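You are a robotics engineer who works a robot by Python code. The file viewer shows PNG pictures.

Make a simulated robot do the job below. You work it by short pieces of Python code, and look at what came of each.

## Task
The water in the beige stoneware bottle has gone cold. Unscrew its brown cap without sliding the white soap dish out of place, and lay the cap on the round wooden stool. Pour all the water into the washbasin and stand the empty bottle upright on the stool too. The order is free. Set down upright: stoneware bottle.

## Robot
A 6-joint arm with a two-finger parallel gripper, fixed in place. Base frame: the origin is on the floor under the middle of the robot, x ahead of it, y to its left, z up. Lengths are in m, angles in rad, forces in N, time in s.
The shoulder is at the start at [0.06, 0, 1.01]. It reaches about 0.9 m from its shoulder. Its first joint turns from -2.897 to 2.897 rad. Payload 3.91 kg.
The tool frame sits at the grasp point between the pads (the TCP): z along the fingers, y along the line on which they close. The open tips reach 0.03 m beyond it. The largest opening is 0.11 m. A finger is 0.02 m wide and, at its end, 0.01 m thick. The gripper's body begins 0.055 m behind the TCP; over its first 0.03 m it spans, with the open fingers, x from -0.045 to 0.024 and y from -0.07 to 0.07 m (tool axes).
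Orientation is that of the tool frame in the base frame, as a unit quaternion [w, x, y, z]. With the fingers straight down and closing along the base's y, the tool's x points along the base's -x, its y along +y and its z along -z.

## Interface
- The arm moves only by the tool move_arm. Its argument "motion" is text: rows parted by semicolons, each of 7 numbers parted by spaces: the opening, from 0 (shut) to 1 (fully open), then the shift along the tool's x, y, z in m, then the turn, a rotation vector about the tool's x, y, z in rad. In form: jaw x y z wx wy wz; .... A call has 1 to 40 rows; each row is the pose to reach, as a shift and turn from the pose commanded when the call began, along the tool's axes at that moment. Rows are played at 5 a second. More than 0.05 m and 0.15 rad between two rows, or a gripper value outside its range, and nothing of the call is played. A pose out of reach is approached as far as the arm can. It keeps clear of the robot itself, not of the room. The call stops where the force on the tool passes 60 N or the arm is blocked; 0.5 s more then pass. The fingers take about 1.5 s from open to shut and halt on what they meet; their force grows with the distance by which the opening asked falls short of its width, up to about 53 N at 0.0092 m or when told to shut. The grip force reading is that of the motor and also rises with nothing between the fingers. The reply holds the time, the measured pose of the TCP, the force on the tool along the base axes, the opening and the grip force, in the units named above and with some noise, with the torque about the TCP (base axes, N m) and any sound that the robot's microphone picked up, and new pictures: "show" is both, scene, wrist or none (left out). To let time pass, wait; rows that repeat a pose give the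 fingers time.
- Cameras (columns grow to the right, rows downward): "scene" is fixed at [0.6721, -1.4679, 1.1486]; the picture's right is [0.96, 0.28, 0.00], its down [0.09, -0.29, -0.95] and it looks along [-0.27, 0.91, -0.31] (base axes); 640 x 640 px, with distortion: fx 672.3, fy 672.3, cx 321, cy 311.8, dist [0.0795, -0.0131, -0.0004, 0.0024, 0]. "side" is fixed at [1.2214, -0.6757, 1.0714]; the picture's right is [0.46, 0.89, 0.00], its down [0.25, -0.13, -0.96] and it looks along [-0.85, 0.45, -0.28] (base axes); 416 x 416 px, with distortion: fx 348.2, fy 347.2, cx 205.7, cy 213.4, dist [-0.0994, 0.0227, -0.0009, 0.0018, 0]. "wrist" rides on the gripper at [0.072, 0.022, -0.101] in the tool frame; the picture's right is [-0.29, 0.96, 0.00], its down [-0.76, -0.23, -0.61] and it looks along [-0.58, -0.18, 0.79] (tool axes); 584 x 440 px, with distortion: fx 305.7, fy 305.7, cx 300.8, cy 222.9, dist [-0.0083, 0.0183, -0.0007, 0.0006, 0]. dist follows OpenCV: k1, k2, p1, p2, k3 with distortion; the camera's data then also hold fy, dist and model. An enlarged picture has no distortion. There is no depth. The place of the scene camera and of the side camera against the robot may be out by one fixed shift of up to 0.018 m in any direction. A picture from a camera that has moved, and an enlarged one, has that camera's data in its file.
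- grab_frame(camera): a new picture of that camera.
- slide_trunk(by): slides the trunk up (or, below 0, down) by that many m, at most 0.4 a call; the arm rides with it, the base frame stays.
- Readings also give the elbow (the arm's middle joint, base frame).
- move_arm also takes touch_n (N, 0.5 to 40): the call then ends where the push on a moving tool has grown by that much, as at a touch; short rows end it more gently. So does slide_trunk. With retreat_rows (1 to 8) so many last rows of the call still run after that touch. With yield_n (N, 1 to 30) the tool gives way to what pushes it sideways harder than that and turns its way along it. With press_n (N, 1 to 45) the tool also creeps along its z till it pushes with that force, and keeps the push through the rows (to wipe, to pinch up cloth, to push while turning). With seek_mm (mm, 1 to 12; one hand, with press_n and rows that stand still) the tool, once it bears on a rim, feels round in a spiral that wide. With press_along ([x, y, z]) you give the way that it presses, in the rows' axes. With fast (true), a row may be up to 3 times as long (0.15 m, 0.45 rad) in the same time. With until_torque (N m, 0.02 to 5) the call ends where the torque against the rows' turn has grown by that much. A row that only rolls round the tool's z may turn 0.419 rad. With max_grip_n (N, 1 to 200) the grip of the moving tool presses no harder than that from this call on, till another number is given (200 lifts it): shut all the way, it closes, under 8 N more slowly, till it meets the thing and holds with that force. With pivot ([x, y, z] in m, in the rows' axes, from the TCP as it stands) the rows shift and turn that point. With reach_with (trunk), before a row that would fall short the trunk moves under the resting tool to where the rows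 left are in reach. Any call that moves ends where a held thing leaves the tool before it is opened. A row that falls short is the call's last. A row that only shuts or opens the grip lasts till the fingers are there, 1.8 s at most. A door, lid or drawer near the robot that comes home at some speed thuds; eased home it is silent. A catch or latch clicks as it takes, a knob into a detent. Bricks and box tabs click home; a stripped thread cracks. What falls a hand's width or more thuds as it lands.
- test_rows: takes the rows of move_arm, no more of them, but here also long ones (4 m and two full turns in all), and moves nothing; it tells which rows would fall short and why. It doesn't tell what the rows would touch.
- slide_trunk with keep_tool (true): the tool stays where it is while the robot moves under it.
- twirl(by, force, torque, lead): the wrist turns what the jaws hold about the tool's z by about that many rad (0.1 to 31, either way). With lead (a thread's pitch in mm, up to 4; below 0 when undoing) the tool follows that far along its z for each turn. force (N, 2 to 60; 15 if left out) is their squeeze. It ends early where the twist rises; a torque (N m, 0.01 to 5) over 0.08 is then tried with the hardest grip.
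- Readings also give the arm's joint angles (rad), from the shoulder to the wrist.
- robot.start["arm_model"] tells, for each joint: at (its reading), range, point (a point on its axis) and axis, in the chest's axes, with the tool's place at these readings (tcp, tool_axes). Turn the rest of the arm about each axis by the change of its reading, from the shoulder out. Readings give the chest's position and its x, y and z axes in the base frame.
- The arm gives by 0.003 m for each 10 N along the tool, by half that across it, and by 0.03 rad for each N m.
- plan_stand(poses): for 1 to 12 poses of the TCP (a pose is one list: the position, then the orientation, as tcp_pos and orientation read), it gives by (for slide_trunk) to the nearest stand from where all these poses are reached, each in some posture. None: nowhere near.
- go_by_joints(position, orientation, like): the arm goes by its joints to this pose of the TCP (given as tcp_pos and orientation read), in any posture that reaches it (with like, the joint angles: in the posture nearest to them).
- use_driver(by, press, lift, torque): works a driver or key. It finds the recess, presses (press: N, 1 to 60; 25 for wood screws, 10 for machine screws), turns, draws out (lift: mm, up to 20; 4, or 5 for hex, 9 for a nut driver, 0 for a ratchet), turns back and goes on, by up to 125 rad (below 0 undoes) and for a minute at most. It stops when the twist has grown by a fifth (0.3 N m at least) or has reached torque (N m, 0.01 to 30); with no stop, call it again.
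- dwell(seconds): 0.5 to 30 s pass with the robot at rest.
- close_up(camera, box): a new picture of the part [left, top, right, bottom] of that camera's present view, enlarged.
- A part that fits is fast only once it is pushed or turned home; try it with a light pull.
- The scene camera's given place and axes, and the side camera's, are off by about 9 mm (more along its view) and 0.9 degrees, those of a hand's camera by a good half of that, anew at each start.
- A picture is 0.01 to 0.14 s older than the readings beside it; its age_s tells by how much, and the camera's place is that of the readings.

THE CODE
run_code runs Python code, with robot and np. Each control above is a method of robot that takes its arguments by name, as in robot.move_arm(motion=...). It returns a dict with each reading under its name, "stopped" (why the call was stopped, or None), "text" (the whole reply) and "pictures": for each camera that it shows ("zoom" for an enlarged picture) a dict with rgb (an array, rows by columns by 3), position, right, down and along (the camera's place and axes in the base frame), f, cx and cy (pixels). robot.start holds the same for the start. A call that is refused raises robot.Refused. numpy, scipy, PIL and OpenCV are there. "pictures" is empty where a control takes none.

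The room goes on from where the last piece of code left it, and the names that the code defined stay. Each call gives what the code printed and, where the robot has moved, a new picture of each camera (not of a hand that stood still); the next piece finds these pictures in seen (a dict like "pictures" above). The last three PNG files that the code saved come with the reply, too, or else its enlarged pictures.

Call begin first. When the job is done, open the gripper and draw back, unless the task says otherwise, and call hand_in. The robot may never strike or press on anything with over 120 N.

Request:
begin()

```text
The code runs in /workdir/runs/start0.
time: 0.0
tcp_pos: [0.3146, -0.3271, 1.1689]
orientation: [0.001, -0.001, 1.0, 0.0]
ft_force: [-0.5, 0.3, 0.9]
torque: [-0.02, -0.02, 0.0]
grip_width: 0.1102
gripper_force: 0.1
joint angles: [0.909, 0.293, 0.0, 1.164, 0.0, 1.682, -0.909]
elbow: [0.1067, -0.0622, 1.3678]
trunk travel left (down, up): [-0.45, 0.14]
chest position: [0.0001, 0.0009, 1.0092]
chest axes: [[1.0, 0.0002, -0.0002], [-0.0002, 1.0, 0.0002], [0.0002, -0.0002, 1.0]]
at 0 s; pictures: scene, wrist, side
```

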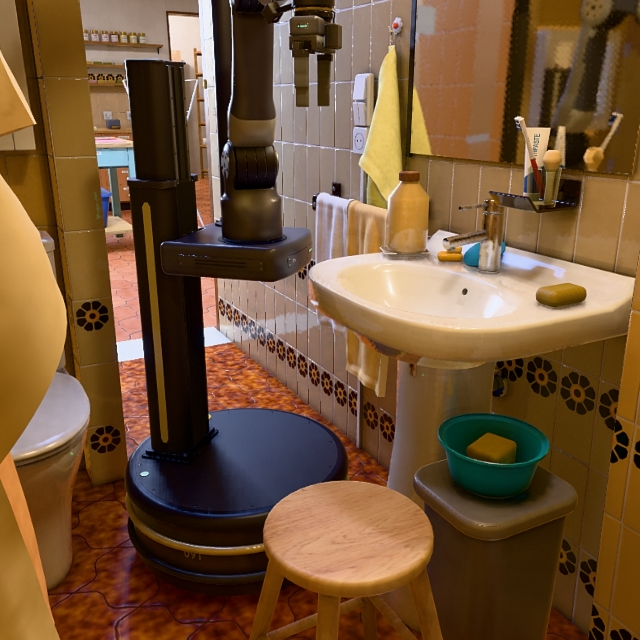

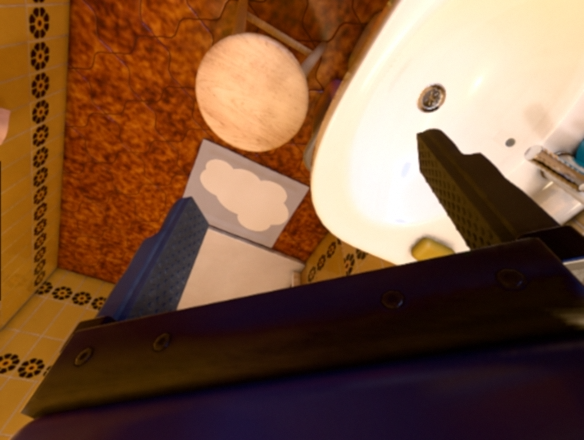

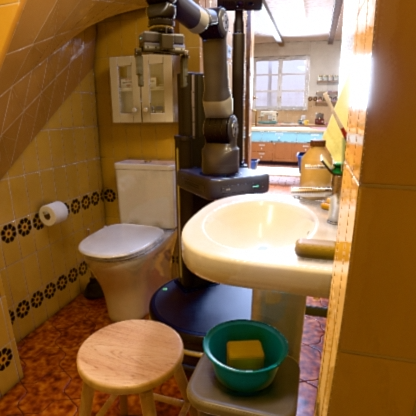

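```python
print({k:v for k,v in robot.start.items() if k not in ('pictures',)})
for k,p in robot.start['pictures'].items():
    print(k,{a:b for a,b in p.items() if a!='rgb'})
a=robot.close_up(camera='scene',box=[350,150,510,310])
b=robot.close_up(camera='side',box=[270,120,370,220])
c=robot.close_up(camera='scene',box=[290,90,640,440])
```

```text
{'stopped': None, 'text': 'time: 0.0\ntcp_pos: [0.3146, -0.3271, 1.1689]\norientation: [0.001, -0.001, 1.0, 0.0]\nft_force: [-0.5, 0.3, 0.9]\ntorque: [-0.02, -0.02, 0.0]\ngrip_width: 0.1102\ngripper_force: 0.1\njoint angles: [0.909, 0.293, 0.0, 1.164, 0.0, 1.682, -0.909]\nelbow: [0.1067, -0.0622, 1.3678]\ntrunk travel left (down, up): [-0.45, 0.14]\nchest position: [0.0001, 0.0009, 1.0092]\nchest axes: [[1.0, 0.0002, -0.0002], [-0.0002, 1.0, 0.0002], [0.0002, -0.0002, 1.0]]', 'time': 0.0, 'tcp_pos': [0.3146, -0.3271, 1.1689], 'orientation': [0.001, -0.001, 1.0, 0.0], 'ft_force': [-0.5, 0.3, 0.9], 'torque': [-0.02, -0.02, 0.0], 'grip_width': 0.1102, 'gripper_force': 0.1, 'joint angles': [0.909, 0.293, 0.0, 1.164, 0.0, 1.682, -0.909], 'elbow': [0.1067, -0.0622, 1.3678], 'trunk travel left (down, up)': [-0.45, 0.14], 'chest position': [0.0001, 0.0009, 1.0092], 'chest axes': [[1.0, 0.0002, -0.0002], [-0.0002, 1.0, 0.0002], [0.0002, -0.0002, 1.0]], 'arm_model': {'at': [0.90897, 0.29409, 0.0, 1.16466, 0.0, 1.68285, -0.90897], 'range': [[-2.86234, 2.86234], [-1.46608, 2.05949], [0.0, 0.0], [0.03491, 2.6529], [-2.86234, 2.86234], [-2.00713, 2.00713], [-3.00197, 3.00197]], 'point': [[0.0598, 0.0002, -0.1655], [0.0598, 0.0002, 0.0002], [0.0792, -0.0248, 0.1047], [0.1069, -0.0603, 0.3573], [0.1746, -0.1472, 0.3395], [0.3141, -0.3264, 0.3651], [0.3142, -0.3264, 0.2951]], 'axis': [[0.0002, -0.0002, -1.0], [0.7889, 0.6145, 0.0], [0.0, 0.0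, 0.0], [0.7889, 0.6145, 0.0], [0.6107, -0.7839, 0.1122], [0.7889, 0.6145, 0.0], [0.0002, -0.0003, -1.0]], 'slides': [False, False, False, False, False, False, False], 'tcp': [0.3142, -0.3264, 0.1601], 'tool_axes': [[-1.0, 0.0, -0.0002], [0.0, 1.0, -0.0003], [0.0002, -0.0003, -1.0]]}}
scene {'position': array([ 0.6721, -1.4679,  1.1486]), 'right': array([0.9603, 0.2791, 0.    ]), 'down': array([ 0.0854, -0.2939, -0.952 ]), 'along': array([-0.2657,  0.9142, -0.3061]), 'f': 672.3, 'cx': 321.0, 'cy': 311.8, 'fy': 672.3, 'dist': array([ 0.0795, -0.0131, -0.0004,  0.0024,  0.    ]), 'model': 'radial', 'age_s': 0.105}
wrist {'position': array([ 0.242 , -0.3052,  1.2708]), 'right': array([ 2.881e-01,  9.576e-01, -2.000e-04]), 'down': array([ 0.7599, -0.2284,  0.6087]), 'along': array([ 0.5829, -0.1754, -0.7934]), 'f': 305.7, 'cx': 300.8, 'cy': 222.9, 'fy': 305.7, 'dist': array([-0.0083,  0.0183, -0.0007,  0.0006,  0.    ]), 'model': 'radial', 'age_s': 0.089}
side {'position': array([ 1.2214, -0.6757,  1.0714]), 'right': array([0.4646, 0.8855, 0.    ]), 'down': array([ 0.2479, -0.1301, -0.96  ]), 'along': array([-0.8501,  0.446 , -0.28  ]), 'f': 348.2, 'cx': 205.7, 'cy': 213.4, 'fy': 347.2, 'dist': array([-0.0994,  0.0227, -0.0009,  0.0018,  0.    ]), 'model': 'radial', 'age_s': 0.084}
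at 0 s; pictures: 002_zoom.png, 003_zoom.png, 004_zoom.png
```

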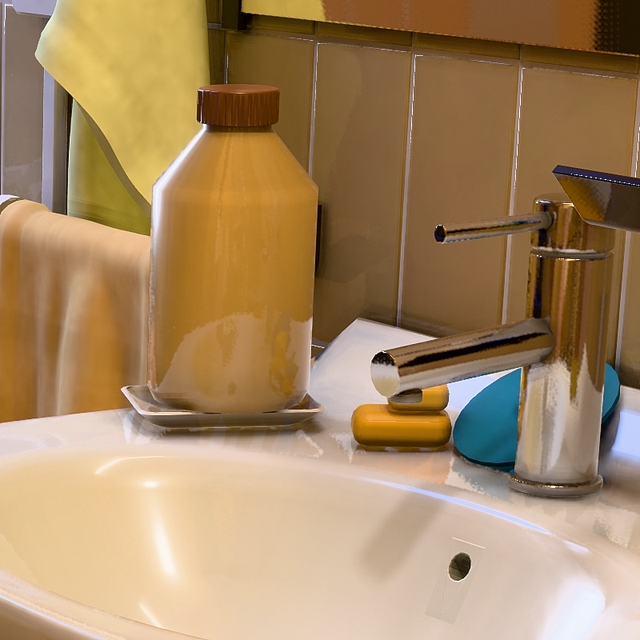

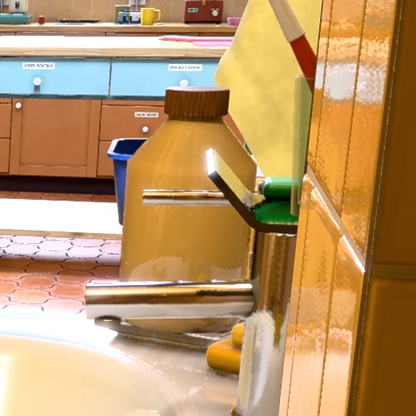

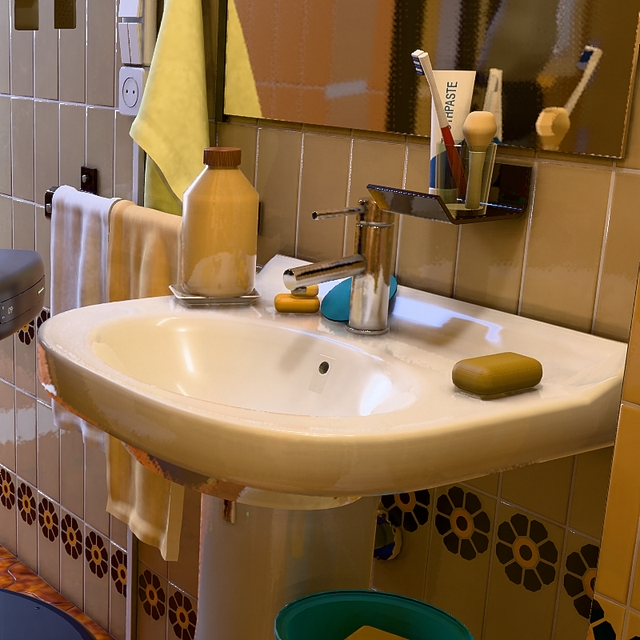

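```python
import cv2, numpy as np
from scipy.spatial.transform import Rotation as Rot
from PIL import Image
np.set_printoptions(precision=4,suppress=True)
def ray(p,u,v):
    K=np.array([[p['f'],0,p['cx']],[0,p.get('fy',p['f']),p['cy']],[0,0,1.]])
    d=p.get('dist',None)
    if d is None: d=np.zeros(5)
    n=cv2.undistortPoints(np.array([[[u,v]]],float),K,np.array(d,float))[0,0]
    r=np.array(p['right'])*n[0]+np.array(p['down'])*n[1]+np.array(p['along'])
    return np.array(p['position'],float),r/np.linalg.norm(r)
def proj(p,X):
    K=np.array([[p['f'],0,p['cx']],[0,p.get('fy',p['f']),p['cy']],[0,0,1.]])
    d=p.get('dist',None)
    if d is None: d=np.zeros(5)
    X=np.atleast_2d(np.array(X,float))-np.array(p['position'])
    C=np.stack([X@np.array(p['right']),X@np.array(p['down']),X@np.array(p['along'])],1)
    return cv2.projectPoints(C,np.zeros(3),np.zeros(3),K,np.array(d,float))[0][:,0]
def tri(*rays):
    A=np.zeros((3,3));b=np.zeros(3)
    for o,d in rays:
        M=np.eye(3)-np.outer(d,d);A+=M;b+=M@o
    X=np.linalg.solve(A,b)
    return X,[float(np.linalg.norm(np.cross(X-o,d))) for o,d in rays]
def onz(p,u,v,z):
    o,d=ray(p,u,v);return o+d*(z-o[2])/d[2]
S0=robot.start['pictures']
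za,zb,zc=a['pictures']['zoom'],b['pictures']['zoom'],c['pictures']['zoom']
print({k:v for k,v in za.items() if k!='rgb'})
print('cap top',tri(ray(za,238,88),ray(zb,197,89)))
print('cap bottom',tri(ray(za,238,122),ray(zb,197,116)))
print('spout tip',tri(ray(za,385,374),ray(zb,87,299)))
print('lever tip',tri(ray(za,440,233),ray(zb,143,197)))
print('stool',tri(ray(S0['scene'],348,530),ray(S0['side'],130,352),ray(S0['wrist'],252,91)))
print('soap',tri(ray(S0['scene'],561,292),ray(S0['side'],317,247)))
print('sponge',tri(ray(S0['scene'],492,443),ray(S0['side'],245,348)))
for k in S0: Image.fromarray(S0[k]['rgb']).save(f'start_{k}.png')
d=robot.close_up(camera='scene',box=[370,215,450,275])
e=robot.close_up(camera='side',box=[170,130,350,310])
```

```text
{'position': array([ 0.6721, -1.4679,  1.1486]), 'right': array([0.9603, 0.2791, 0.    ]), 'down': array([ 0.0854, -0.2939, -0.952 ]), 'along': array([-0.2657,  0.9142, -0.3061]), 'f': 2703.2, 'cx': -114.8, 'cy': 647.0, 'age_s': 0.105}
cap top (array([0.4218, 0.1354, 0.9836]), [0.008154878410591206, 0.008154878410591088])
cap bottom (array([0.4221, 0.1376, 0.9635]), [0.007915710751369194, 0.007915710751369476])
spout tip (array([ 0.5344, -0.0603,  0.8611]), [0.009197676127438556, 0.009197676127438699])
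lever tip (array([ 0.557 , -0.0401,  0.9313]), [0.007813284902684712, 0.00781328490268496])
stool (array([ 0.4199, -0.4891,  0.4296]), [0.016493400895016674, 0.007896965243894083, 0.011255066376875013])
soap (array([ 0.7587, -0.1837,  0.8067]), [0.008186109266311433, 0.008186109266311357])
sponge (array([ 0.6583, -0.2771,  0.5292]), [0.009800942868584508, 0.00980094286858436])
at 0 s; pictures: start_scene.png, start_wrist.png, start_side.png
```

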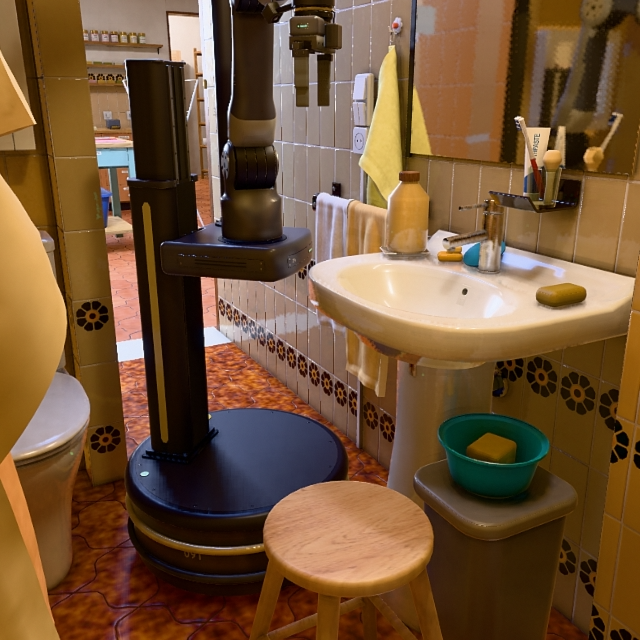

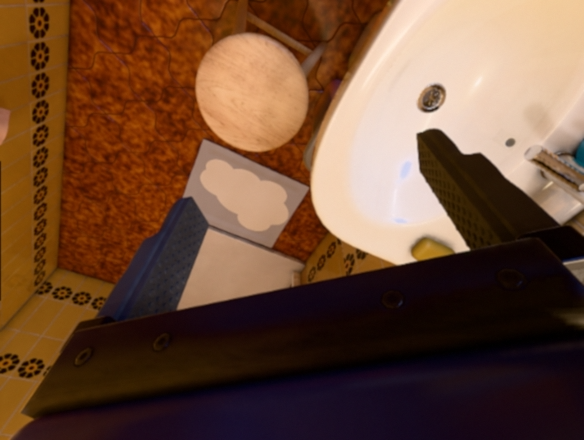

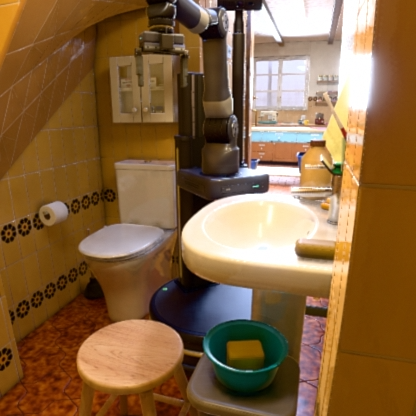

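```python
sc=S0['scene']
for n,(u,v) in dict(backL=(440,230),backR=(633,277),frontL=(309,272),front=(350,305),frontR=(470,328),right=(560,322),dishL=(380,247),dishR=(430,252),tap=(489,272),soapY=(450,261)).items():
    print(n,onz(sc,u,v,0.795),onz(sc,u,v,0.81))
def q2R(q): return Rot.from_quat([q[1],q[2],q[3],q[0]]).as_matrix()
def R2q(R):
    x,y,z,w=Rot.from_matrix(R).as_quat();return [float(w),float(x),float(y),float(z)]
last={'r':robot.start}
def cur():
    r=last['r'];return np.array(r['tcp_pos']),q2R(r['orientation'])
def brief(r):
    print('t',r['time'],'pos',r['tcp_pos'],'q',r['orientation'],'F',r['ft_force'],'T',r['torque'],'w',r['grip_width'],'gf',r['gripper_force'],'J',r['joint angles'],'stop',r['stopped'])
    extra=[l for l in r['text'].split('\n') if not l.startswith(('time','tcp_pos','orientation','ft_force','torque:','grip_width','gripper_force','joint angles','chest'))]
    print('   ',extra)
def Rdown(yaw):
    # fingers down; yaw=0: tool x=-X, y=+Y ; yaw about base z
    return Rot.from_euler('z',yaw).as_matrix()@np.array([[-1,0,0],[0,1,0],[0,0,-1.]])
def rows_to(way,jaw,step=0.03,astep=0.1,start=None):
    p0,R0=start if start is not None else cur()
    rows=[];pp,Rp=p0,R0
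    for p,R in way:
        p=np.array(p,float)
        rv=Rot.from_matrix(Rp.T@R).as_rotvec()
        n=max(1,int(np.ceil(max(np.linalg.norm(p-pp)/step,np.linalg.norm(rv)/astep))))
        for i in range(1,n+1):
            pi=pp+(p-pp)*i/n;Ri=Rp@Rot.from_rotvec(rv*i/n).as_matrix()
            rows.append([jaw,*(R0.T@(pi-p0)),*Rot.from_matrix(R0.T@Ri).as_rotvec()])
        pp,Rp=p,R
    return rows
def txt(rows): return '; '.join(' '.join('%.5f'%x for x in r) for r in rows)
def mv(way,jaw,step=0.03,astep=0.1,hold=0,**kw):
    rows=rows_to(way,jaw,step,astep)
    rows+= [rows[-1]]*hold
    assert len(rows)<=40,len(rows)
    r=robot.move_arm(motion=txt(rows),**kw);last['r']=r;brief(r);return r
def test(way,jaw=1,step=0.05,astep=0.15):
    r=robot.test_rows(motion=txt(rows_to(way,jaw,step,astep)));print(r['text']);return r
test([((0.33,-0.05,1.17),Rdown(0.6))])
```

```text
backL [0.4739 0.3833 0.795 ] [0.4823 0.3048 0.81  ]
backR [ 0.9013 -0.0192  0.795 ] [ 0.8916 -0.0806  0.81  ]
frontL [ 0.2645 -0.156   0.795 ] [ 0.2818 -0.2117  0.81  ]
front [ 0.4036 -0.3597  0.795 ] [ 0.4149 -0.4067  0.81  ]
frontR [ 0.6162 -0.4266  0.795 ] [ 0.6186 -0.4708  0.81  ]
right [ 0.7525 -0.3558  0.795 ] [ 0.7491 -0.4029  0.81  ]
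dishL [0.3592 0.1259 0.795 ] [0.3725 0.0583 0.81  ]
dishR [0.4836 0.1034 0.795 ] [0.4916 0.0367 0.81  ]
tap [ 0.6263 -0.0531  0.795 ] [ 0.6282 -0.1132  0.81  ]
soapY [0.5383 0.0244 0.795 ] [ 0.5439 -0.0389  0.81  ]
every row is in reach
at 0 s; pictures: scene, wrist, side
```

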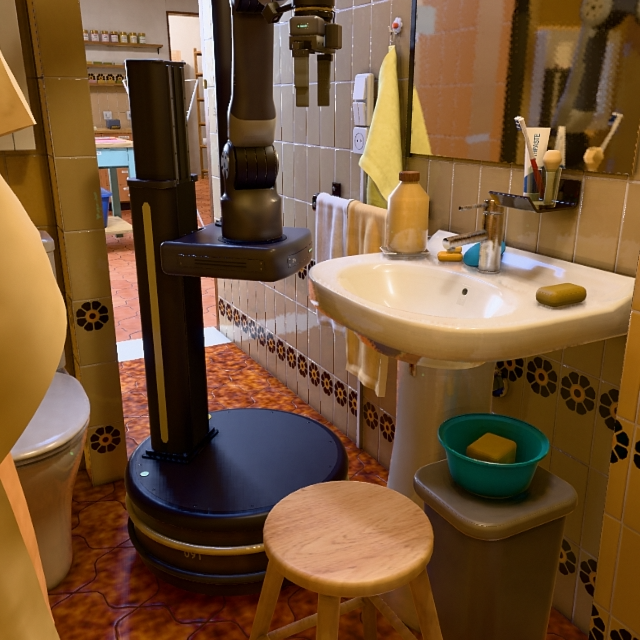

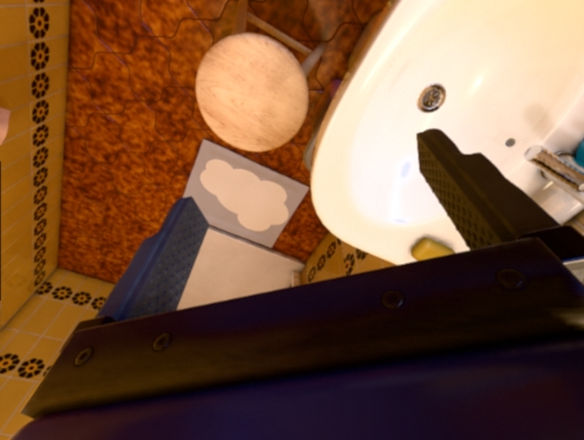

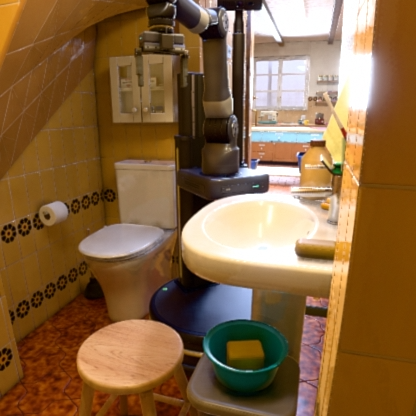

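```python
r=mv([((0.37,0.03,1.17),Rdown(0.8))],1,show='wrist')
W1=r['pictures']['wrist']
```

```text
t 3.2 pos [0.3709, 0.0322, 1.171] q [-0.001, -0.389, 0.921, -0.001] F [0.6, 0.2, 1.0] T [0.04, -0.04, 0.0] w 0.1102 gf 0.0 J [-0.098, 0.016, 0.0, 1.463, 0.0, 1.665, -0.7] stop None
    ['elbow: [0.0386, -0.0032, 1.3744]', "joints allow a turn about the tool's z of: [3.665, -2.269]", 'trunk travel left (down, up): [-0.45, 0.14]']
at 3 s; pictures: scene, wrist, side
```

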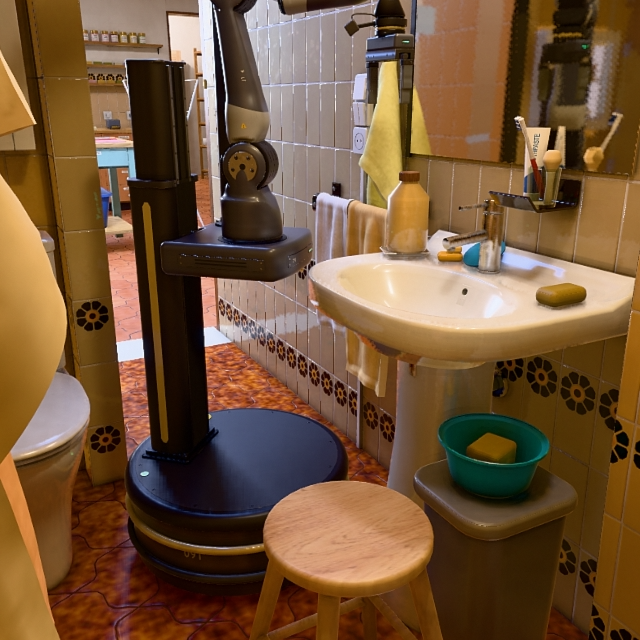

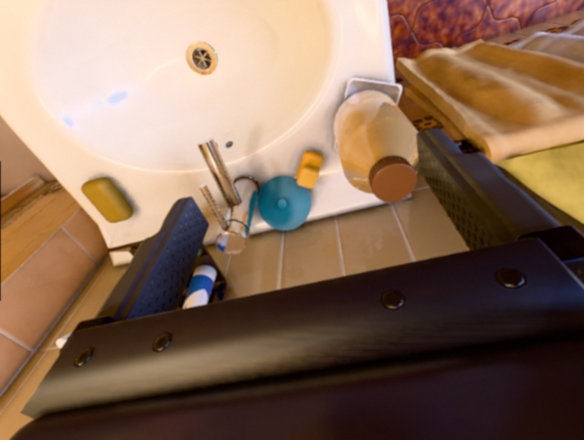

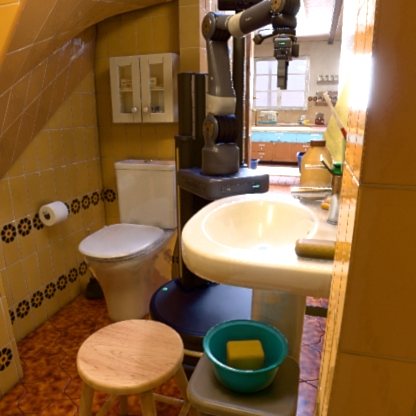

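```python
z1=robot.close_up(camera='wrist',box=[300,60,450,210])['pictures']['zoom']
Image.fromarray(z1['rgb']).save('z1.png')
r=mv([((0.43,0.13,1.12),Rdown(0.8))],1,show='wrist')
W2=r['pictures']['wrist']
z2=robot.close_up(camera='wrist',box=[190,0,410,220])['pictures']['zoom']
Image.fromarray(z2['rgb']).save('z2.png')
```

```text
t 5.2 pos [0.4277, 0.1264, 1.1221] q [-0.002, -0.389, 0.921, -0.001] F [-1.3, 0.5, -0.6] T [0.01, 0.0, 0.02] w 0.1102 gf 0.1 J [-0.332, 0.236, 0.0, 1.379, 0.0, 1.529, -0.468] stop None
    ['elbow: [0.1109, 0.0174, 1.372]', "joints allow a turn about the tool's z of: [3.491, -2.443]", 'trunk travel left (down, up): [-0.45, 0.14]']
at 5 s; pictures: scene, wrist, side, z1.png, z2.png
```

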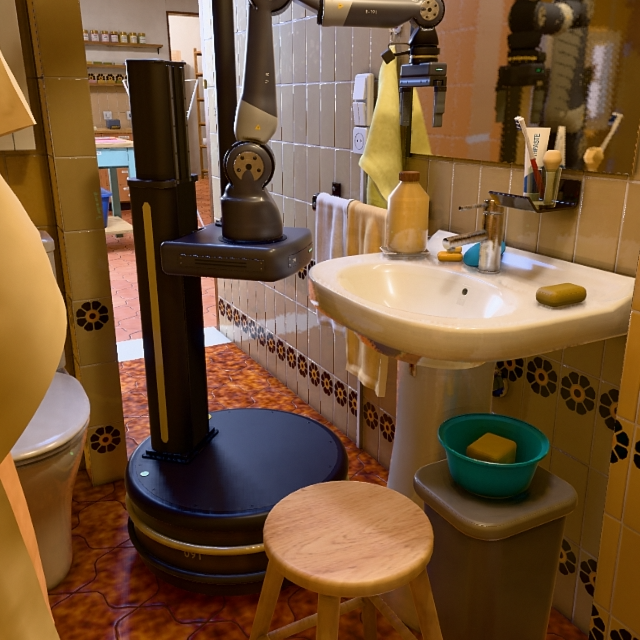

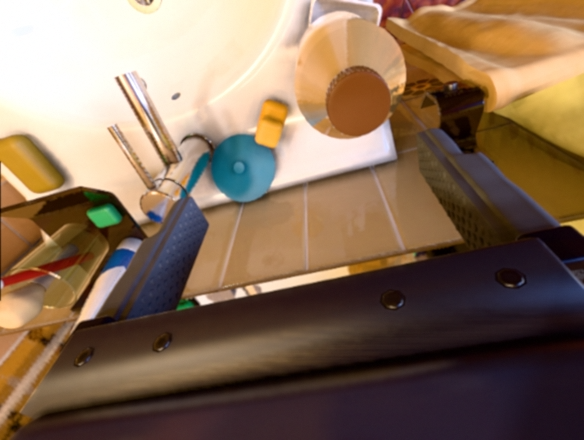

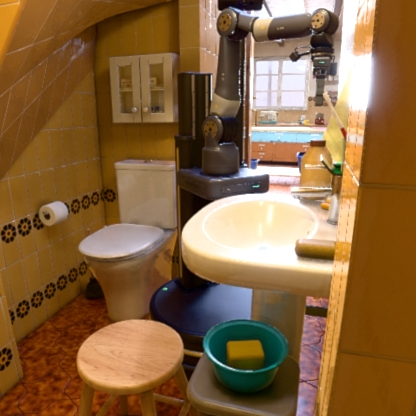

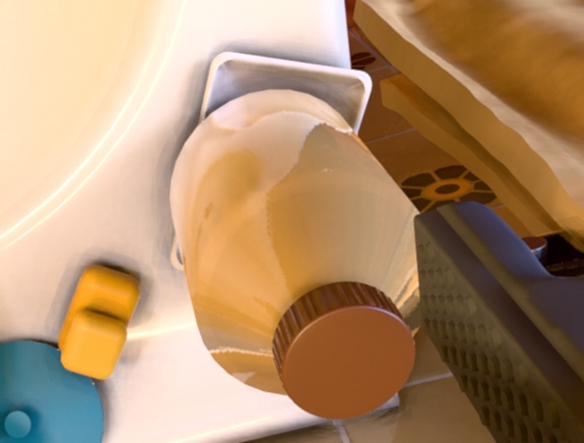

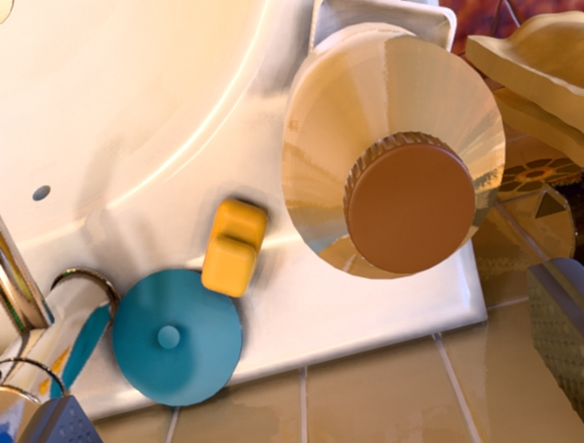

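```python
X,e_=tri(ray(z1,349,362),ray(z2,411,208));print(X,e_)
print(tri(ray(z1,349,362),ray(z2,411,208),ray(za,238,88)))
print(tri(ray(z1,349,362),ray(z2,411,208),ray(zb,197,89)))
def circ(P):
    P=np.array(P);A=np.c_[2*P[:,0],2*P[:,1],np.ones(len(P))];s=np.linalg.lstsq(A,(P[:,:2]**2).sum(1),rcond=None)[0]
    R=np.sqrt(s[2]+s[0]**2+s[1]**2);return s[:2],R,np.std(np.linalg.norm(P[:,:2]-s[:2],axis=1)-R)
for z in (0.975,0.98,0.985,0.99):
    print(z,circ([onz(z2,u,v,z) for u,v in [(348,210),(475,205),(411,144),(408,273)]]),circ([onz(z1,u,v,z) for u,v in [(283,368),(415,355),(350,306),(345,418)]]))
for z in (0.91,0.92,0.93):
    print(z,circ([onz(z2,u,v,z) for u,v in [(283,160),(505,160),(385,279),(400,35),(300,235)]]))
# widths from scene zoom
o=np.array(za['position']);dep=(X-o)@np.array(za['along'])
print('body w',(317-151)/za['f']*((np.array([X[0],X[1],0.88])-o)@np.array(za['along'])),'cap w',(279-197)/za['f']*dep)
def atXY(p,u,v,xy):
    o,d=ray(p,u,v);t=((np.array(xy)-o[:2])@d[:2])/(d[:2]@d[:2]);return o+t*d
for n,(u,v) in dict(top=(238,88),capb=(238,122),sh=(318,188),shL=(152,188),bot=(305,398),botL=(150,392),dishb=(225,418)).items(): print(n,atXY(za,u,v,X[:2]))
Image.fromarray(d['pictures']['zoom']['rgb']).save('d.png')
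Image.fromarray(e['pictures']['zoom']['rgb']).save('e.png')
```

```text
[0.4021 0.1628 0.9834] [0.0006472924901490626, 0.0006472924901492345]
(array([0.4091, 0.1696, 0.97  ]), [0.0033283510408231064, 0.00502698432664923, 0.007251697104661211])
(array([0.4003, 0.1597, 0.9897]), [0.0007192644560042015, 0.0016269592542557353, 0.0010017468765426926])
0.975 (array([0.4054, 0.1659]), np.float64(0.024594361622282606), np.float64(6.156841899615124e-05)) (array([0.4053, 0.1685]), np.float64(0.02447114579658957), np.float64(6.291433112717292e-05))
0.98 (array([0.4046, 0.1644]), np.float64(0.02409770650066702), np.float64(6.032511489687351e-05)) (array([0.4036, 0.1656]), np.float64(0.024059312309602825), np.float64(6.185552380426419e-05))
0.985 (array([0.4037, 0.1629]), np.float64(0.023601051379051233), np.float64(5.908181079760419e-05)) (array([0.4019, 0.1626]), np.float64(0.023647478822618022), np.float64(6.079671648136488e-05))
0.99 (array([0.4029, 0.1614]), np.float64(0.023104396257439805), np.float64(5.783850669832311e-05)) (array([0.4002, 0.1597]), np.float64(0.02323564533563511), np.float64(5.973790915844904e-05))
0.91 (array([0.4048, 0.1668]), np.float64(0.05298468148498895), np.float64(0.000550901857447601))
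0.92 (array([0.4035, 0.1643]), np.float64(0.051289714067042025), np.float64(0.0005332786374396743))
0.93 (array([0.4022, 0.1619]), np.float64(0.04959474664909714), np.float64(0.0005156554174317562))
body w 0.10100060646566328 cap w 0.04893160657070694
top [0.4169 0.1651 0.9722]
capb [0.4177 0.1652 0.9522]
sh [0.4667 0.1709 0.9139]
shL [0.3684 0.1565 0.912 ]
bot [0.465  0.1707 0.7851]
botL [0.3709 0.157  0.786 ]
dishb [0.4169 0.1651 0.7707]
at 5 s; pictures: d.png, e.png
```

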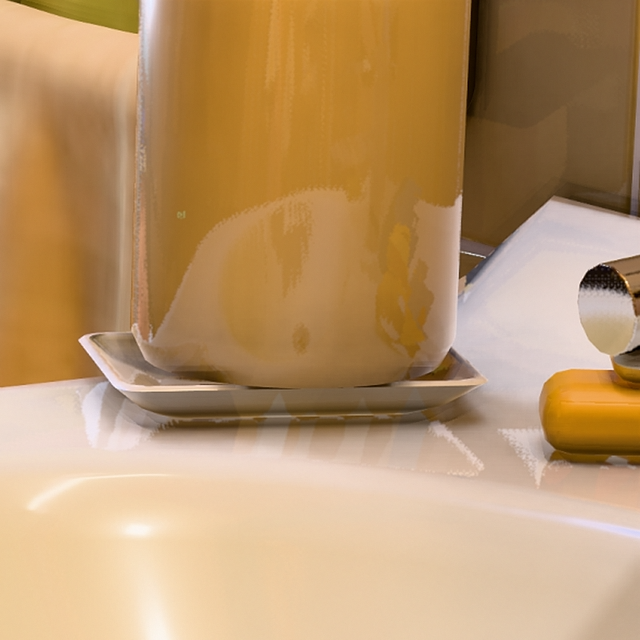

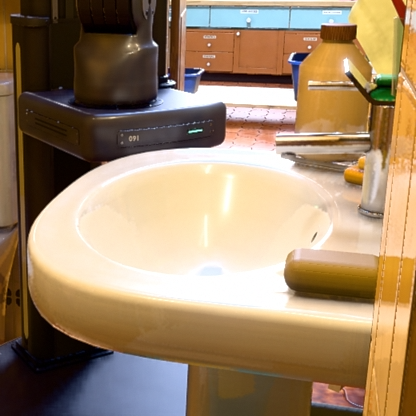

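```python
views=[]
def snap(name):
    r=robot.dwell(seconds=0.5);last['r']=r
    g=robot.grab_frame(camera='wrist');p=g['pictures']['wrist']
    p=dict(p);p['tcp']=np.array(g.get('tcp_pos',r['tcp_pos']));p['R']=q2R(g.get('orientation',r['orientation']))
    Image.fromarray(p['rgb']).save(name+'.png');views.append(p);return p
for i,(pos,yaw) in enumerate([((0.403,0.163,1.06),0.8),((0.403,0.163,1.06),-0.5),((0.403,0.163,1.06),2.1)]):
    mv([(pos,Rdown(yaw))],1,astep=0.14)
    snap(f'v{i}')
```

```text
t 6.2 pos [0.4051, 0.1647, 1.0577] q [0.002, -0.39, 0.921, 0.002] F [-0.8, -0.5, -0.1] T [0.0, 0.0, 0.0] w 0.1102 gf 0.2 J [-0.44, 0.25, 0.0, 1.555, 0.005, 1.332, -0.361] stop None
    ['elbow: [0.115, 0.0263, 1.3689]', "joints allow a turn about the tool's z of: [3.316, -2.618]", 'trunk travel left (down, up): [-0.45, 0.14]']
t 9.1 pos [0.4034, 0.1622, 1.061] q [0.001, 0.25, 0.968, -0.002] F [-1.0, -0.4, -0.1] T [-0.01, 0.0, 0.02] w 0.1102 gf 0.1 J [-0.443, 0.243, 0.0, 1.553, -0.005, 1.346, 0.949] stop None
    ['elbow: [0.114, 0.0227, 1.3721]', "joints allow a turn about the tool's z of: [1.92, -3.84]", 'trunk travel left (down, up): [-0.45, 0.14]']
t 13.7 pos [0.4034, 0.164, 1.0603] q [0.001, 0.868, -0.497, -0.003] F [0.0, -0.5, 0.1] T [0.0, 0.0, 0.01] w 0.1102 gf 0.0 J [-0.443, 0.246, 0.0, 1.553, 0.005, 1.346, -1.66] stop None
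    ['elbow: [0.1158, 0.0263, 1.3708]', "joints allow a turn about the tool's z of: [4.538, -1.222]", 'trunk travel left (down, up): [-0.45, 0.14]']
at 14 s; pictures: scene, wrist, side, v0.png, v1.png, v2.png
```

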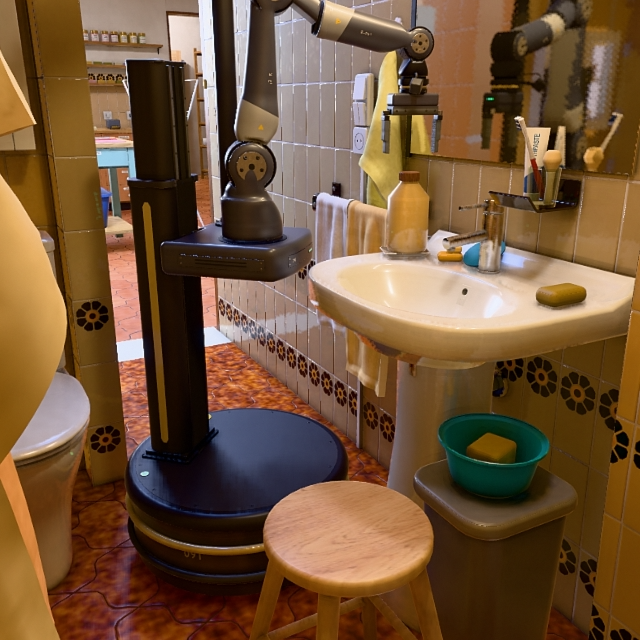

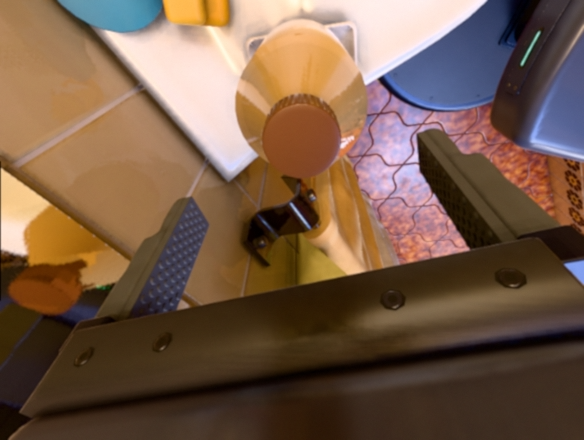

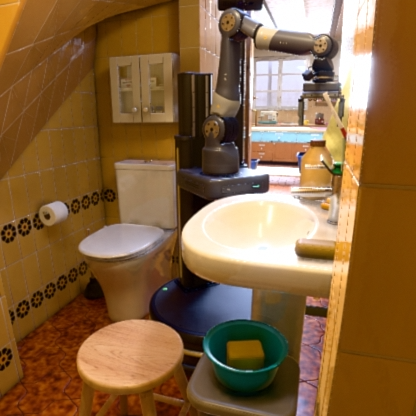

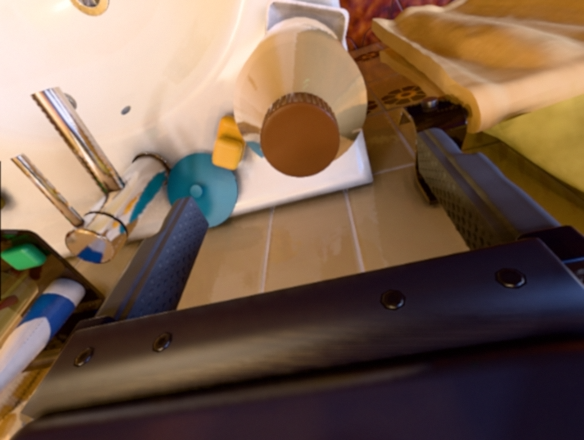

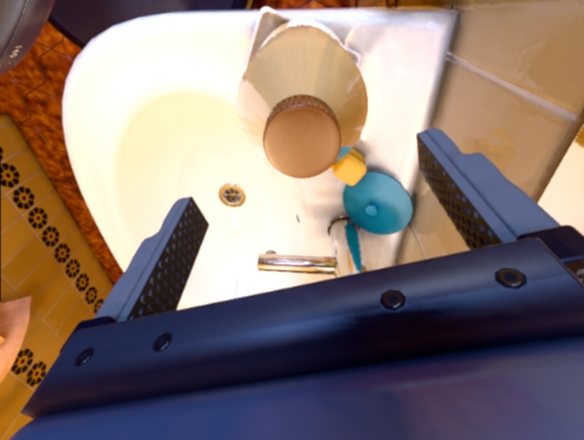

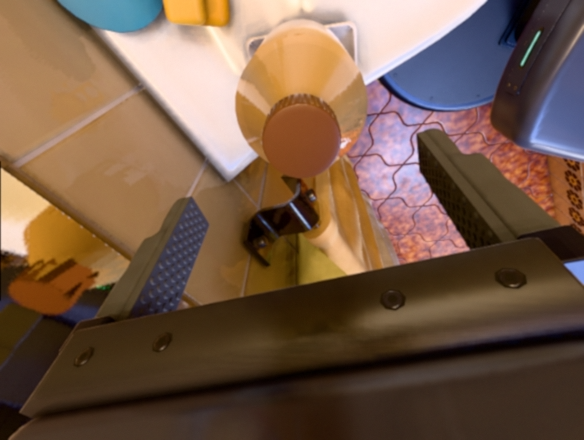

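```python
v0,v1,v2=views[:3]
for p,(u,v) in zip(views,[(299.5,140),(302,141),(301.5,141)]): print(onz(p,u,v,0.983),p['tcp'])
print('drain',tri(ray(S0['wrist'],432,98),ray(W1,201,57),ray(v1,232,195)))
print('knob',tri(ray(W1,281,203),ray(W2,239,167),ray(v1,371,211),ray(v0,196,191)))
print('corner',tri(ray(W2,396,160),ray(v0,372,182),ray(v1,457,11),ray(v2,227,181)))
print('spout',tri(ray(W1,206,143),ray(W2,126,74),ray(v0,46,91),ray(v1,259,261)))
print('lever',tri(ray(W1,202,187),ray(W2,112,126),ray(v0,18,156)))
print('outline v1',np.array([onz(v1,u,v,0.78) for u,v in [(200,11),(140,16),(100,35),(75,65),(62,110),(66,170),(85,215),(120,265)]]))
w0=S0['wrist']
print('outline w0',np.array([onz(w0,u,v,0.78) for u,v in [(398,0),(360,55),(330,115),(313,160),(313,200),(335,235),(380,260)]]))
print('stool',circ([onz(w0,u,v,0.43) for u,v in [(195,88),(250,32),(309,95),(255,152),(213,48),(293,132)]]))
r=mv([((0.40,0.10,1.15),Rdown(1.2)),((0.42,-0.15,1.12),Rdown(0.0))],1,astep=0.14)
snap('v3')
r=mv([((0.40,-0.45,1.0),Rdown(-0.8))],1,astep=0.14)
snap('v4')
```

```text
[0.4026 0.1628 0.983 ] [0.4049 0.1651 1.0575]
[0.403  0.1625 0.983 ] [0.4034 0.1622 1.061 ]
[0.4018 0.162  0.983 ] [0.4034 0.1639 1.0603]
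drain (array([ 0.4769, -0.1125,  0.6549]), [0.0015932683025478094, 0.0030346812919093726, 0.0025163711404446987])
knob (array([0.5854, 0.1101, 0.8225]), [0.002056393860433978, 0.00044886620547572093, 0.0019283974705171635, 0.0014770049824010612])
corner (array([0.4657, 0.3019, 0.8215]), [0.0015405341997236362, 0.0009772663070688199, 0.0009358314897811023, 0.0014240806665833344])
spout (array([ 0.5191, -0.0396,  0.8608]), [0.0008237864290742649, 0.0008904780392328056, 0.001060273247306801, 0.0008411419961978395])
lever (array([ 0.5461, -0.0197,  0.927 ]), [0.0002652897741380797, 0.0005004940270388224, 0.00038173227819253565])
outline v1 [[ 0.2894  0.1279  0.78  ]
 [ 0.2476  0.0805  0.78  ]
 [ 0.2251  0.0345  0.78  ]
 [ 0.2169 -0.0142  0.78  ]
 [ 0.2239 -0.0771  0.78  ]
 [ 0.2568 -0.16    0.78  ]
 [ 0.3059 -0.2211  0.78  ]
 [ 0.3932 -0.29    0.78  ]]
outline w0 [[ 0.2905 -0.1886  0.78  ]
 [ 0.3384 -0.2464  0.78  ]
 [ 0.4086 -0.3068  0.78  ]
 [ 0.476  -0.3534  0.78  ]
 [ 0.5564 -0.3754  0.78  ]
 [ 0.6536 -0.3545  0.78  ]
 [ 0.7535 -0.2745  0.78  ]]
stool (array([ 0.426 , -0.4952]), np.float64(0.14717934974687139), np.float64(0.004099259836767133))
t 17.9 pos [0.419, -0.1505, 1.1191] q [0.001, 0.001, 1.0, 0.002] F [-0.4, -0.5, -0.2] T [-0.02, -0.03, -0.03] w 0.1102 gf 0.0 J [0.403, 0.234, 0.0, 1.388, 0.005, 1.52, -0.401] stop None
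    ['elbow: [0.1124, -0.0226, 1.3723]', "joints allow a turn about the tool's z of: [3.316, -2.618]", 'trunk travel left (down, up): [-0.45, 0.14]']
t 21.6 pos [0.4006, -0.4495, 1.0003] q [0.0, 0.391, 0.92, -0.001] F [0.1, -0.2, -0.4] T [-0.01, -0.01, -0.02] w 0.1102 gf 0.1 J [0.923, 0.782, 0.0, 0.948, 0.0, 1.408, -0.119] stop None
    ['elbow: [0.2032, -0.1865, 1.2869]', "joints allow a turn about the tool's z of: [3.142, -2.793]", 'trunk travel left (down, up): [-0.45, 0.14]']
at 22 s; pictures: scene, wrist, side, v3.png, v4.png
```

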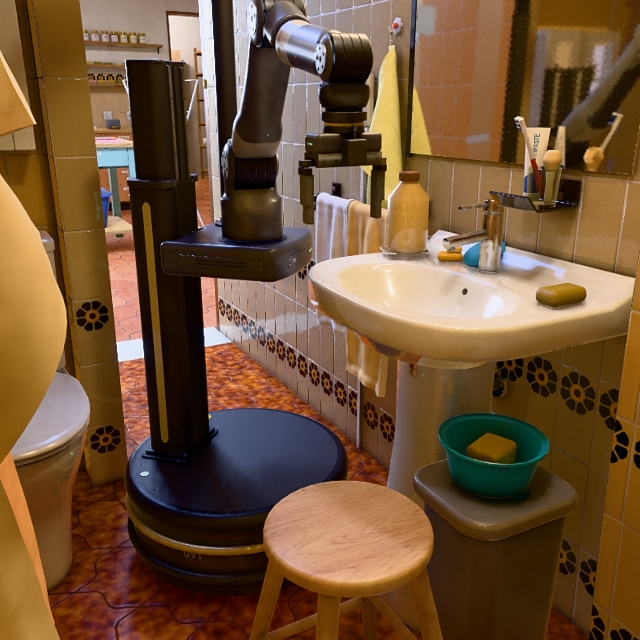

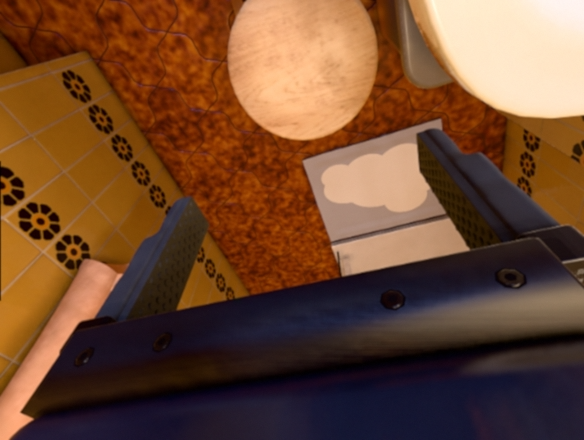

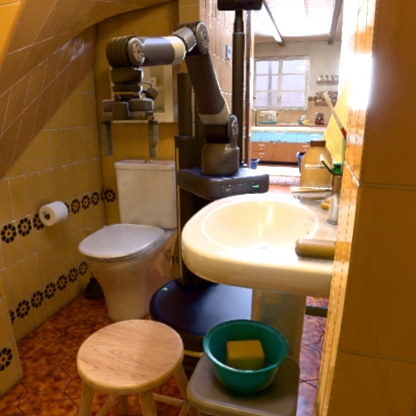

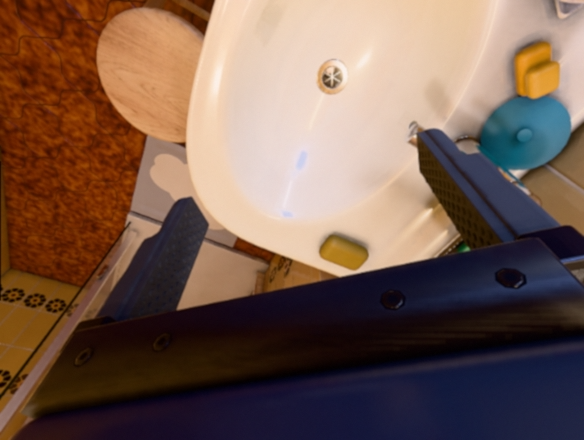

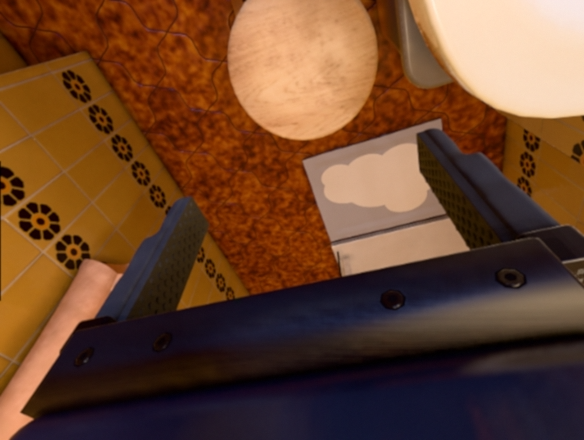

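```python
v3,v4=views[3:5]
def edgepts(p,c0,r0,z,n=72):
    # refine circle edge by radial gradient in brightness
    g=cv2.GaussianBlur(p['rgb'].astype(np.float32)[...,1],(0,0),0.8);out=[]
    for t in np.linspace(0,2*np.pi,n,endpoint=False):
        rr=np.linspace(r0-0.02,r0+0.02,81)
        uv=proj(p,np.c_[c0[0]+rr*np.cos(t),c0[1]+rr*np.sin(t),np.full(81,z)])
        if uv[:,0].min()<1 or uv[:,1].min()<1 or uv[:,0].max()>g.shape[1]-2 or uv[:,1].max()>g.shape[0]-2: continue
        val=cv2.remap(g,uv[:,0].astype(np.float32)[None],uv[:,1].astype(np.float32)[None],cv2.INTER_LINEAR)[0]
        dd=val[2:]-val[:-2];k=np.argmin(dd)+1
        if val[:15].mean()-val[-15:].mean()>50: out.append(uv[k])
    return np.array(out)
E={}
for n,p in dict(w0=w0,v3=v3,v4=v4).items(): E[n]=(p,edgepts(p,(0.426,-0.495),0.147,0.43))
for z in (0.40,0.42,0.43,0.44,0.45,0.46):
    print(z,[ (np.round(circ([onz(p,u,v,z) for u,v in pts])[0],4),round(circ([onz(p,u,v,z) for u,v in pts])[1],4),round(circ([onz(p,u,v,z) for u,v in pts])[2],4)) for n,(p,pts) in E.items()])
print('floor line',onz(v4,88,55,0),onz(v4,245,295,0),onz(w0,70,0,0),onz(w0,58,268,0))
print('basin v4',np.array([onz(v4,u,v,0.77) for u,v in [(408,0),(425,45),(455,85),(495,110),(540,118),(580,116)]]))
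print('basin v3',np.array([onz(v3,u,v,0.77) for u,v in [(213,0),(200,60),(188,120),(188,170),(215,225),(260,250)]]))
print('bin',np.array([onz(v4,u,v,0.45) for u,v in [(395,0),(402,70),(420,87),(450,83)]]))
print('stool scene',circ([onz(sc,u,v,0.44) for u,v in [(264,530),(433,540),(345,481),(350,585)]]))
```

```text
0.4 [(array([ 0.4328, -0.5015]), np.float64(0.1532), np.float64(0.001)), (array([ 0.4301, -0.5117]), np.float64(0.1551), np.float64(0.0013)), (array([ 0.4285, -0.5   ]), np.float64(0.1547), np.float64(0.0007))]
0.42 [(array([ 0.4284, -0.497 ]), np.float64(0.1497), np.float64(0.001)), (array([ 0.4281, -0.5024]), np.float64(0.1513), np.float64(0.0013)), (array([ 0.4267, -0.4967]), np.float64(0.1502), np.float64(0.0007))]
0.43 [(array([ 0.4262, -0.4948]), np.float64(0.1479), np.float64(0.001)), (array([ 0.4271, -0.4977]), np.float64(0.1495), np.float64(0.0012)), (array([ 0.4258, -0.495 ]), np.float64(0.148), np.float64(0.0006))]
0.44 [(array([ 0.424 , -0.4925]), np.float64(0.1462), np.float64(0.001)), (array([ 0.4261, -0.4931]), np.float64(0.1476), np.float64(0.0012)), (array([ 0.425 , -0.4933]), np.float64(0.1458), np.float64(0.0006))]
0.45 [(array([ 0.4218, -0.4903]), np.float64(0.1444), np.float64(0.0009)), (array([ 0.4251, -0.4884]), np.float64(0.1457), np.float64(0.0012)), (array([ 0.4241, -0.4917]), np.float64(0.1436), np.float64(0.0006))]
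0.46 [(array([ 0.4196, -0.488 ]), np.float64(0.1427), np.float64(0.0009)), (array([ 0.424 , -0.4838]), np.float64(0.1438), np.float64(0.0012)), (array([ 0.4232, -0.49  ]), np.float64(0.1414), np.float64(0.0006))]
floor line [-0.1611 -0.8435  0.    ] [ 0.7005 -1.7287  0.    ] [ 0.0573 -1.0544 -0.    ] [ 1.0851 -2.0565  0.    ]
basin v4 [[ 0.4537 -0.3487  0.77  ]
 [ 0.4901 -0.3684  0.77  ]
 [ 0.541  -0.3822  0.77  ]
 [ 0.5969 -0.3819  0.77  ]
 [ 0.6466 -0.3666  0.77  ]
 [ 0.6822 -0.3468  0.77  ]]
basin v3 [[ 0.3284 -0.2324  0.77  ]
 [ 0.3808 -0.2779  0.77  ]
 [ 0.4468 -0.3331  0.77  ]
 [ 0.5201 -0.3745  0.77  ]
 [ 0.6369 -0.3839  0.77  ]
 [ 0.7204 -0.3266  0.77  ]]
bin [[ 0.5183 -0.3256  0.45  ]
 [ 0.5983 -0.4071  0.45  ]
 [ 0.65   -0.4156  0.45  ]
 [ 0.6982 -0.3831  0.45  ]]
stool scene (array([ 0.4384, -0.4983]), np.float64(0.14343283770534593), np.float64(0.0006927485248626727))
at 22 s; pictures: none, as the robot has not moved
```

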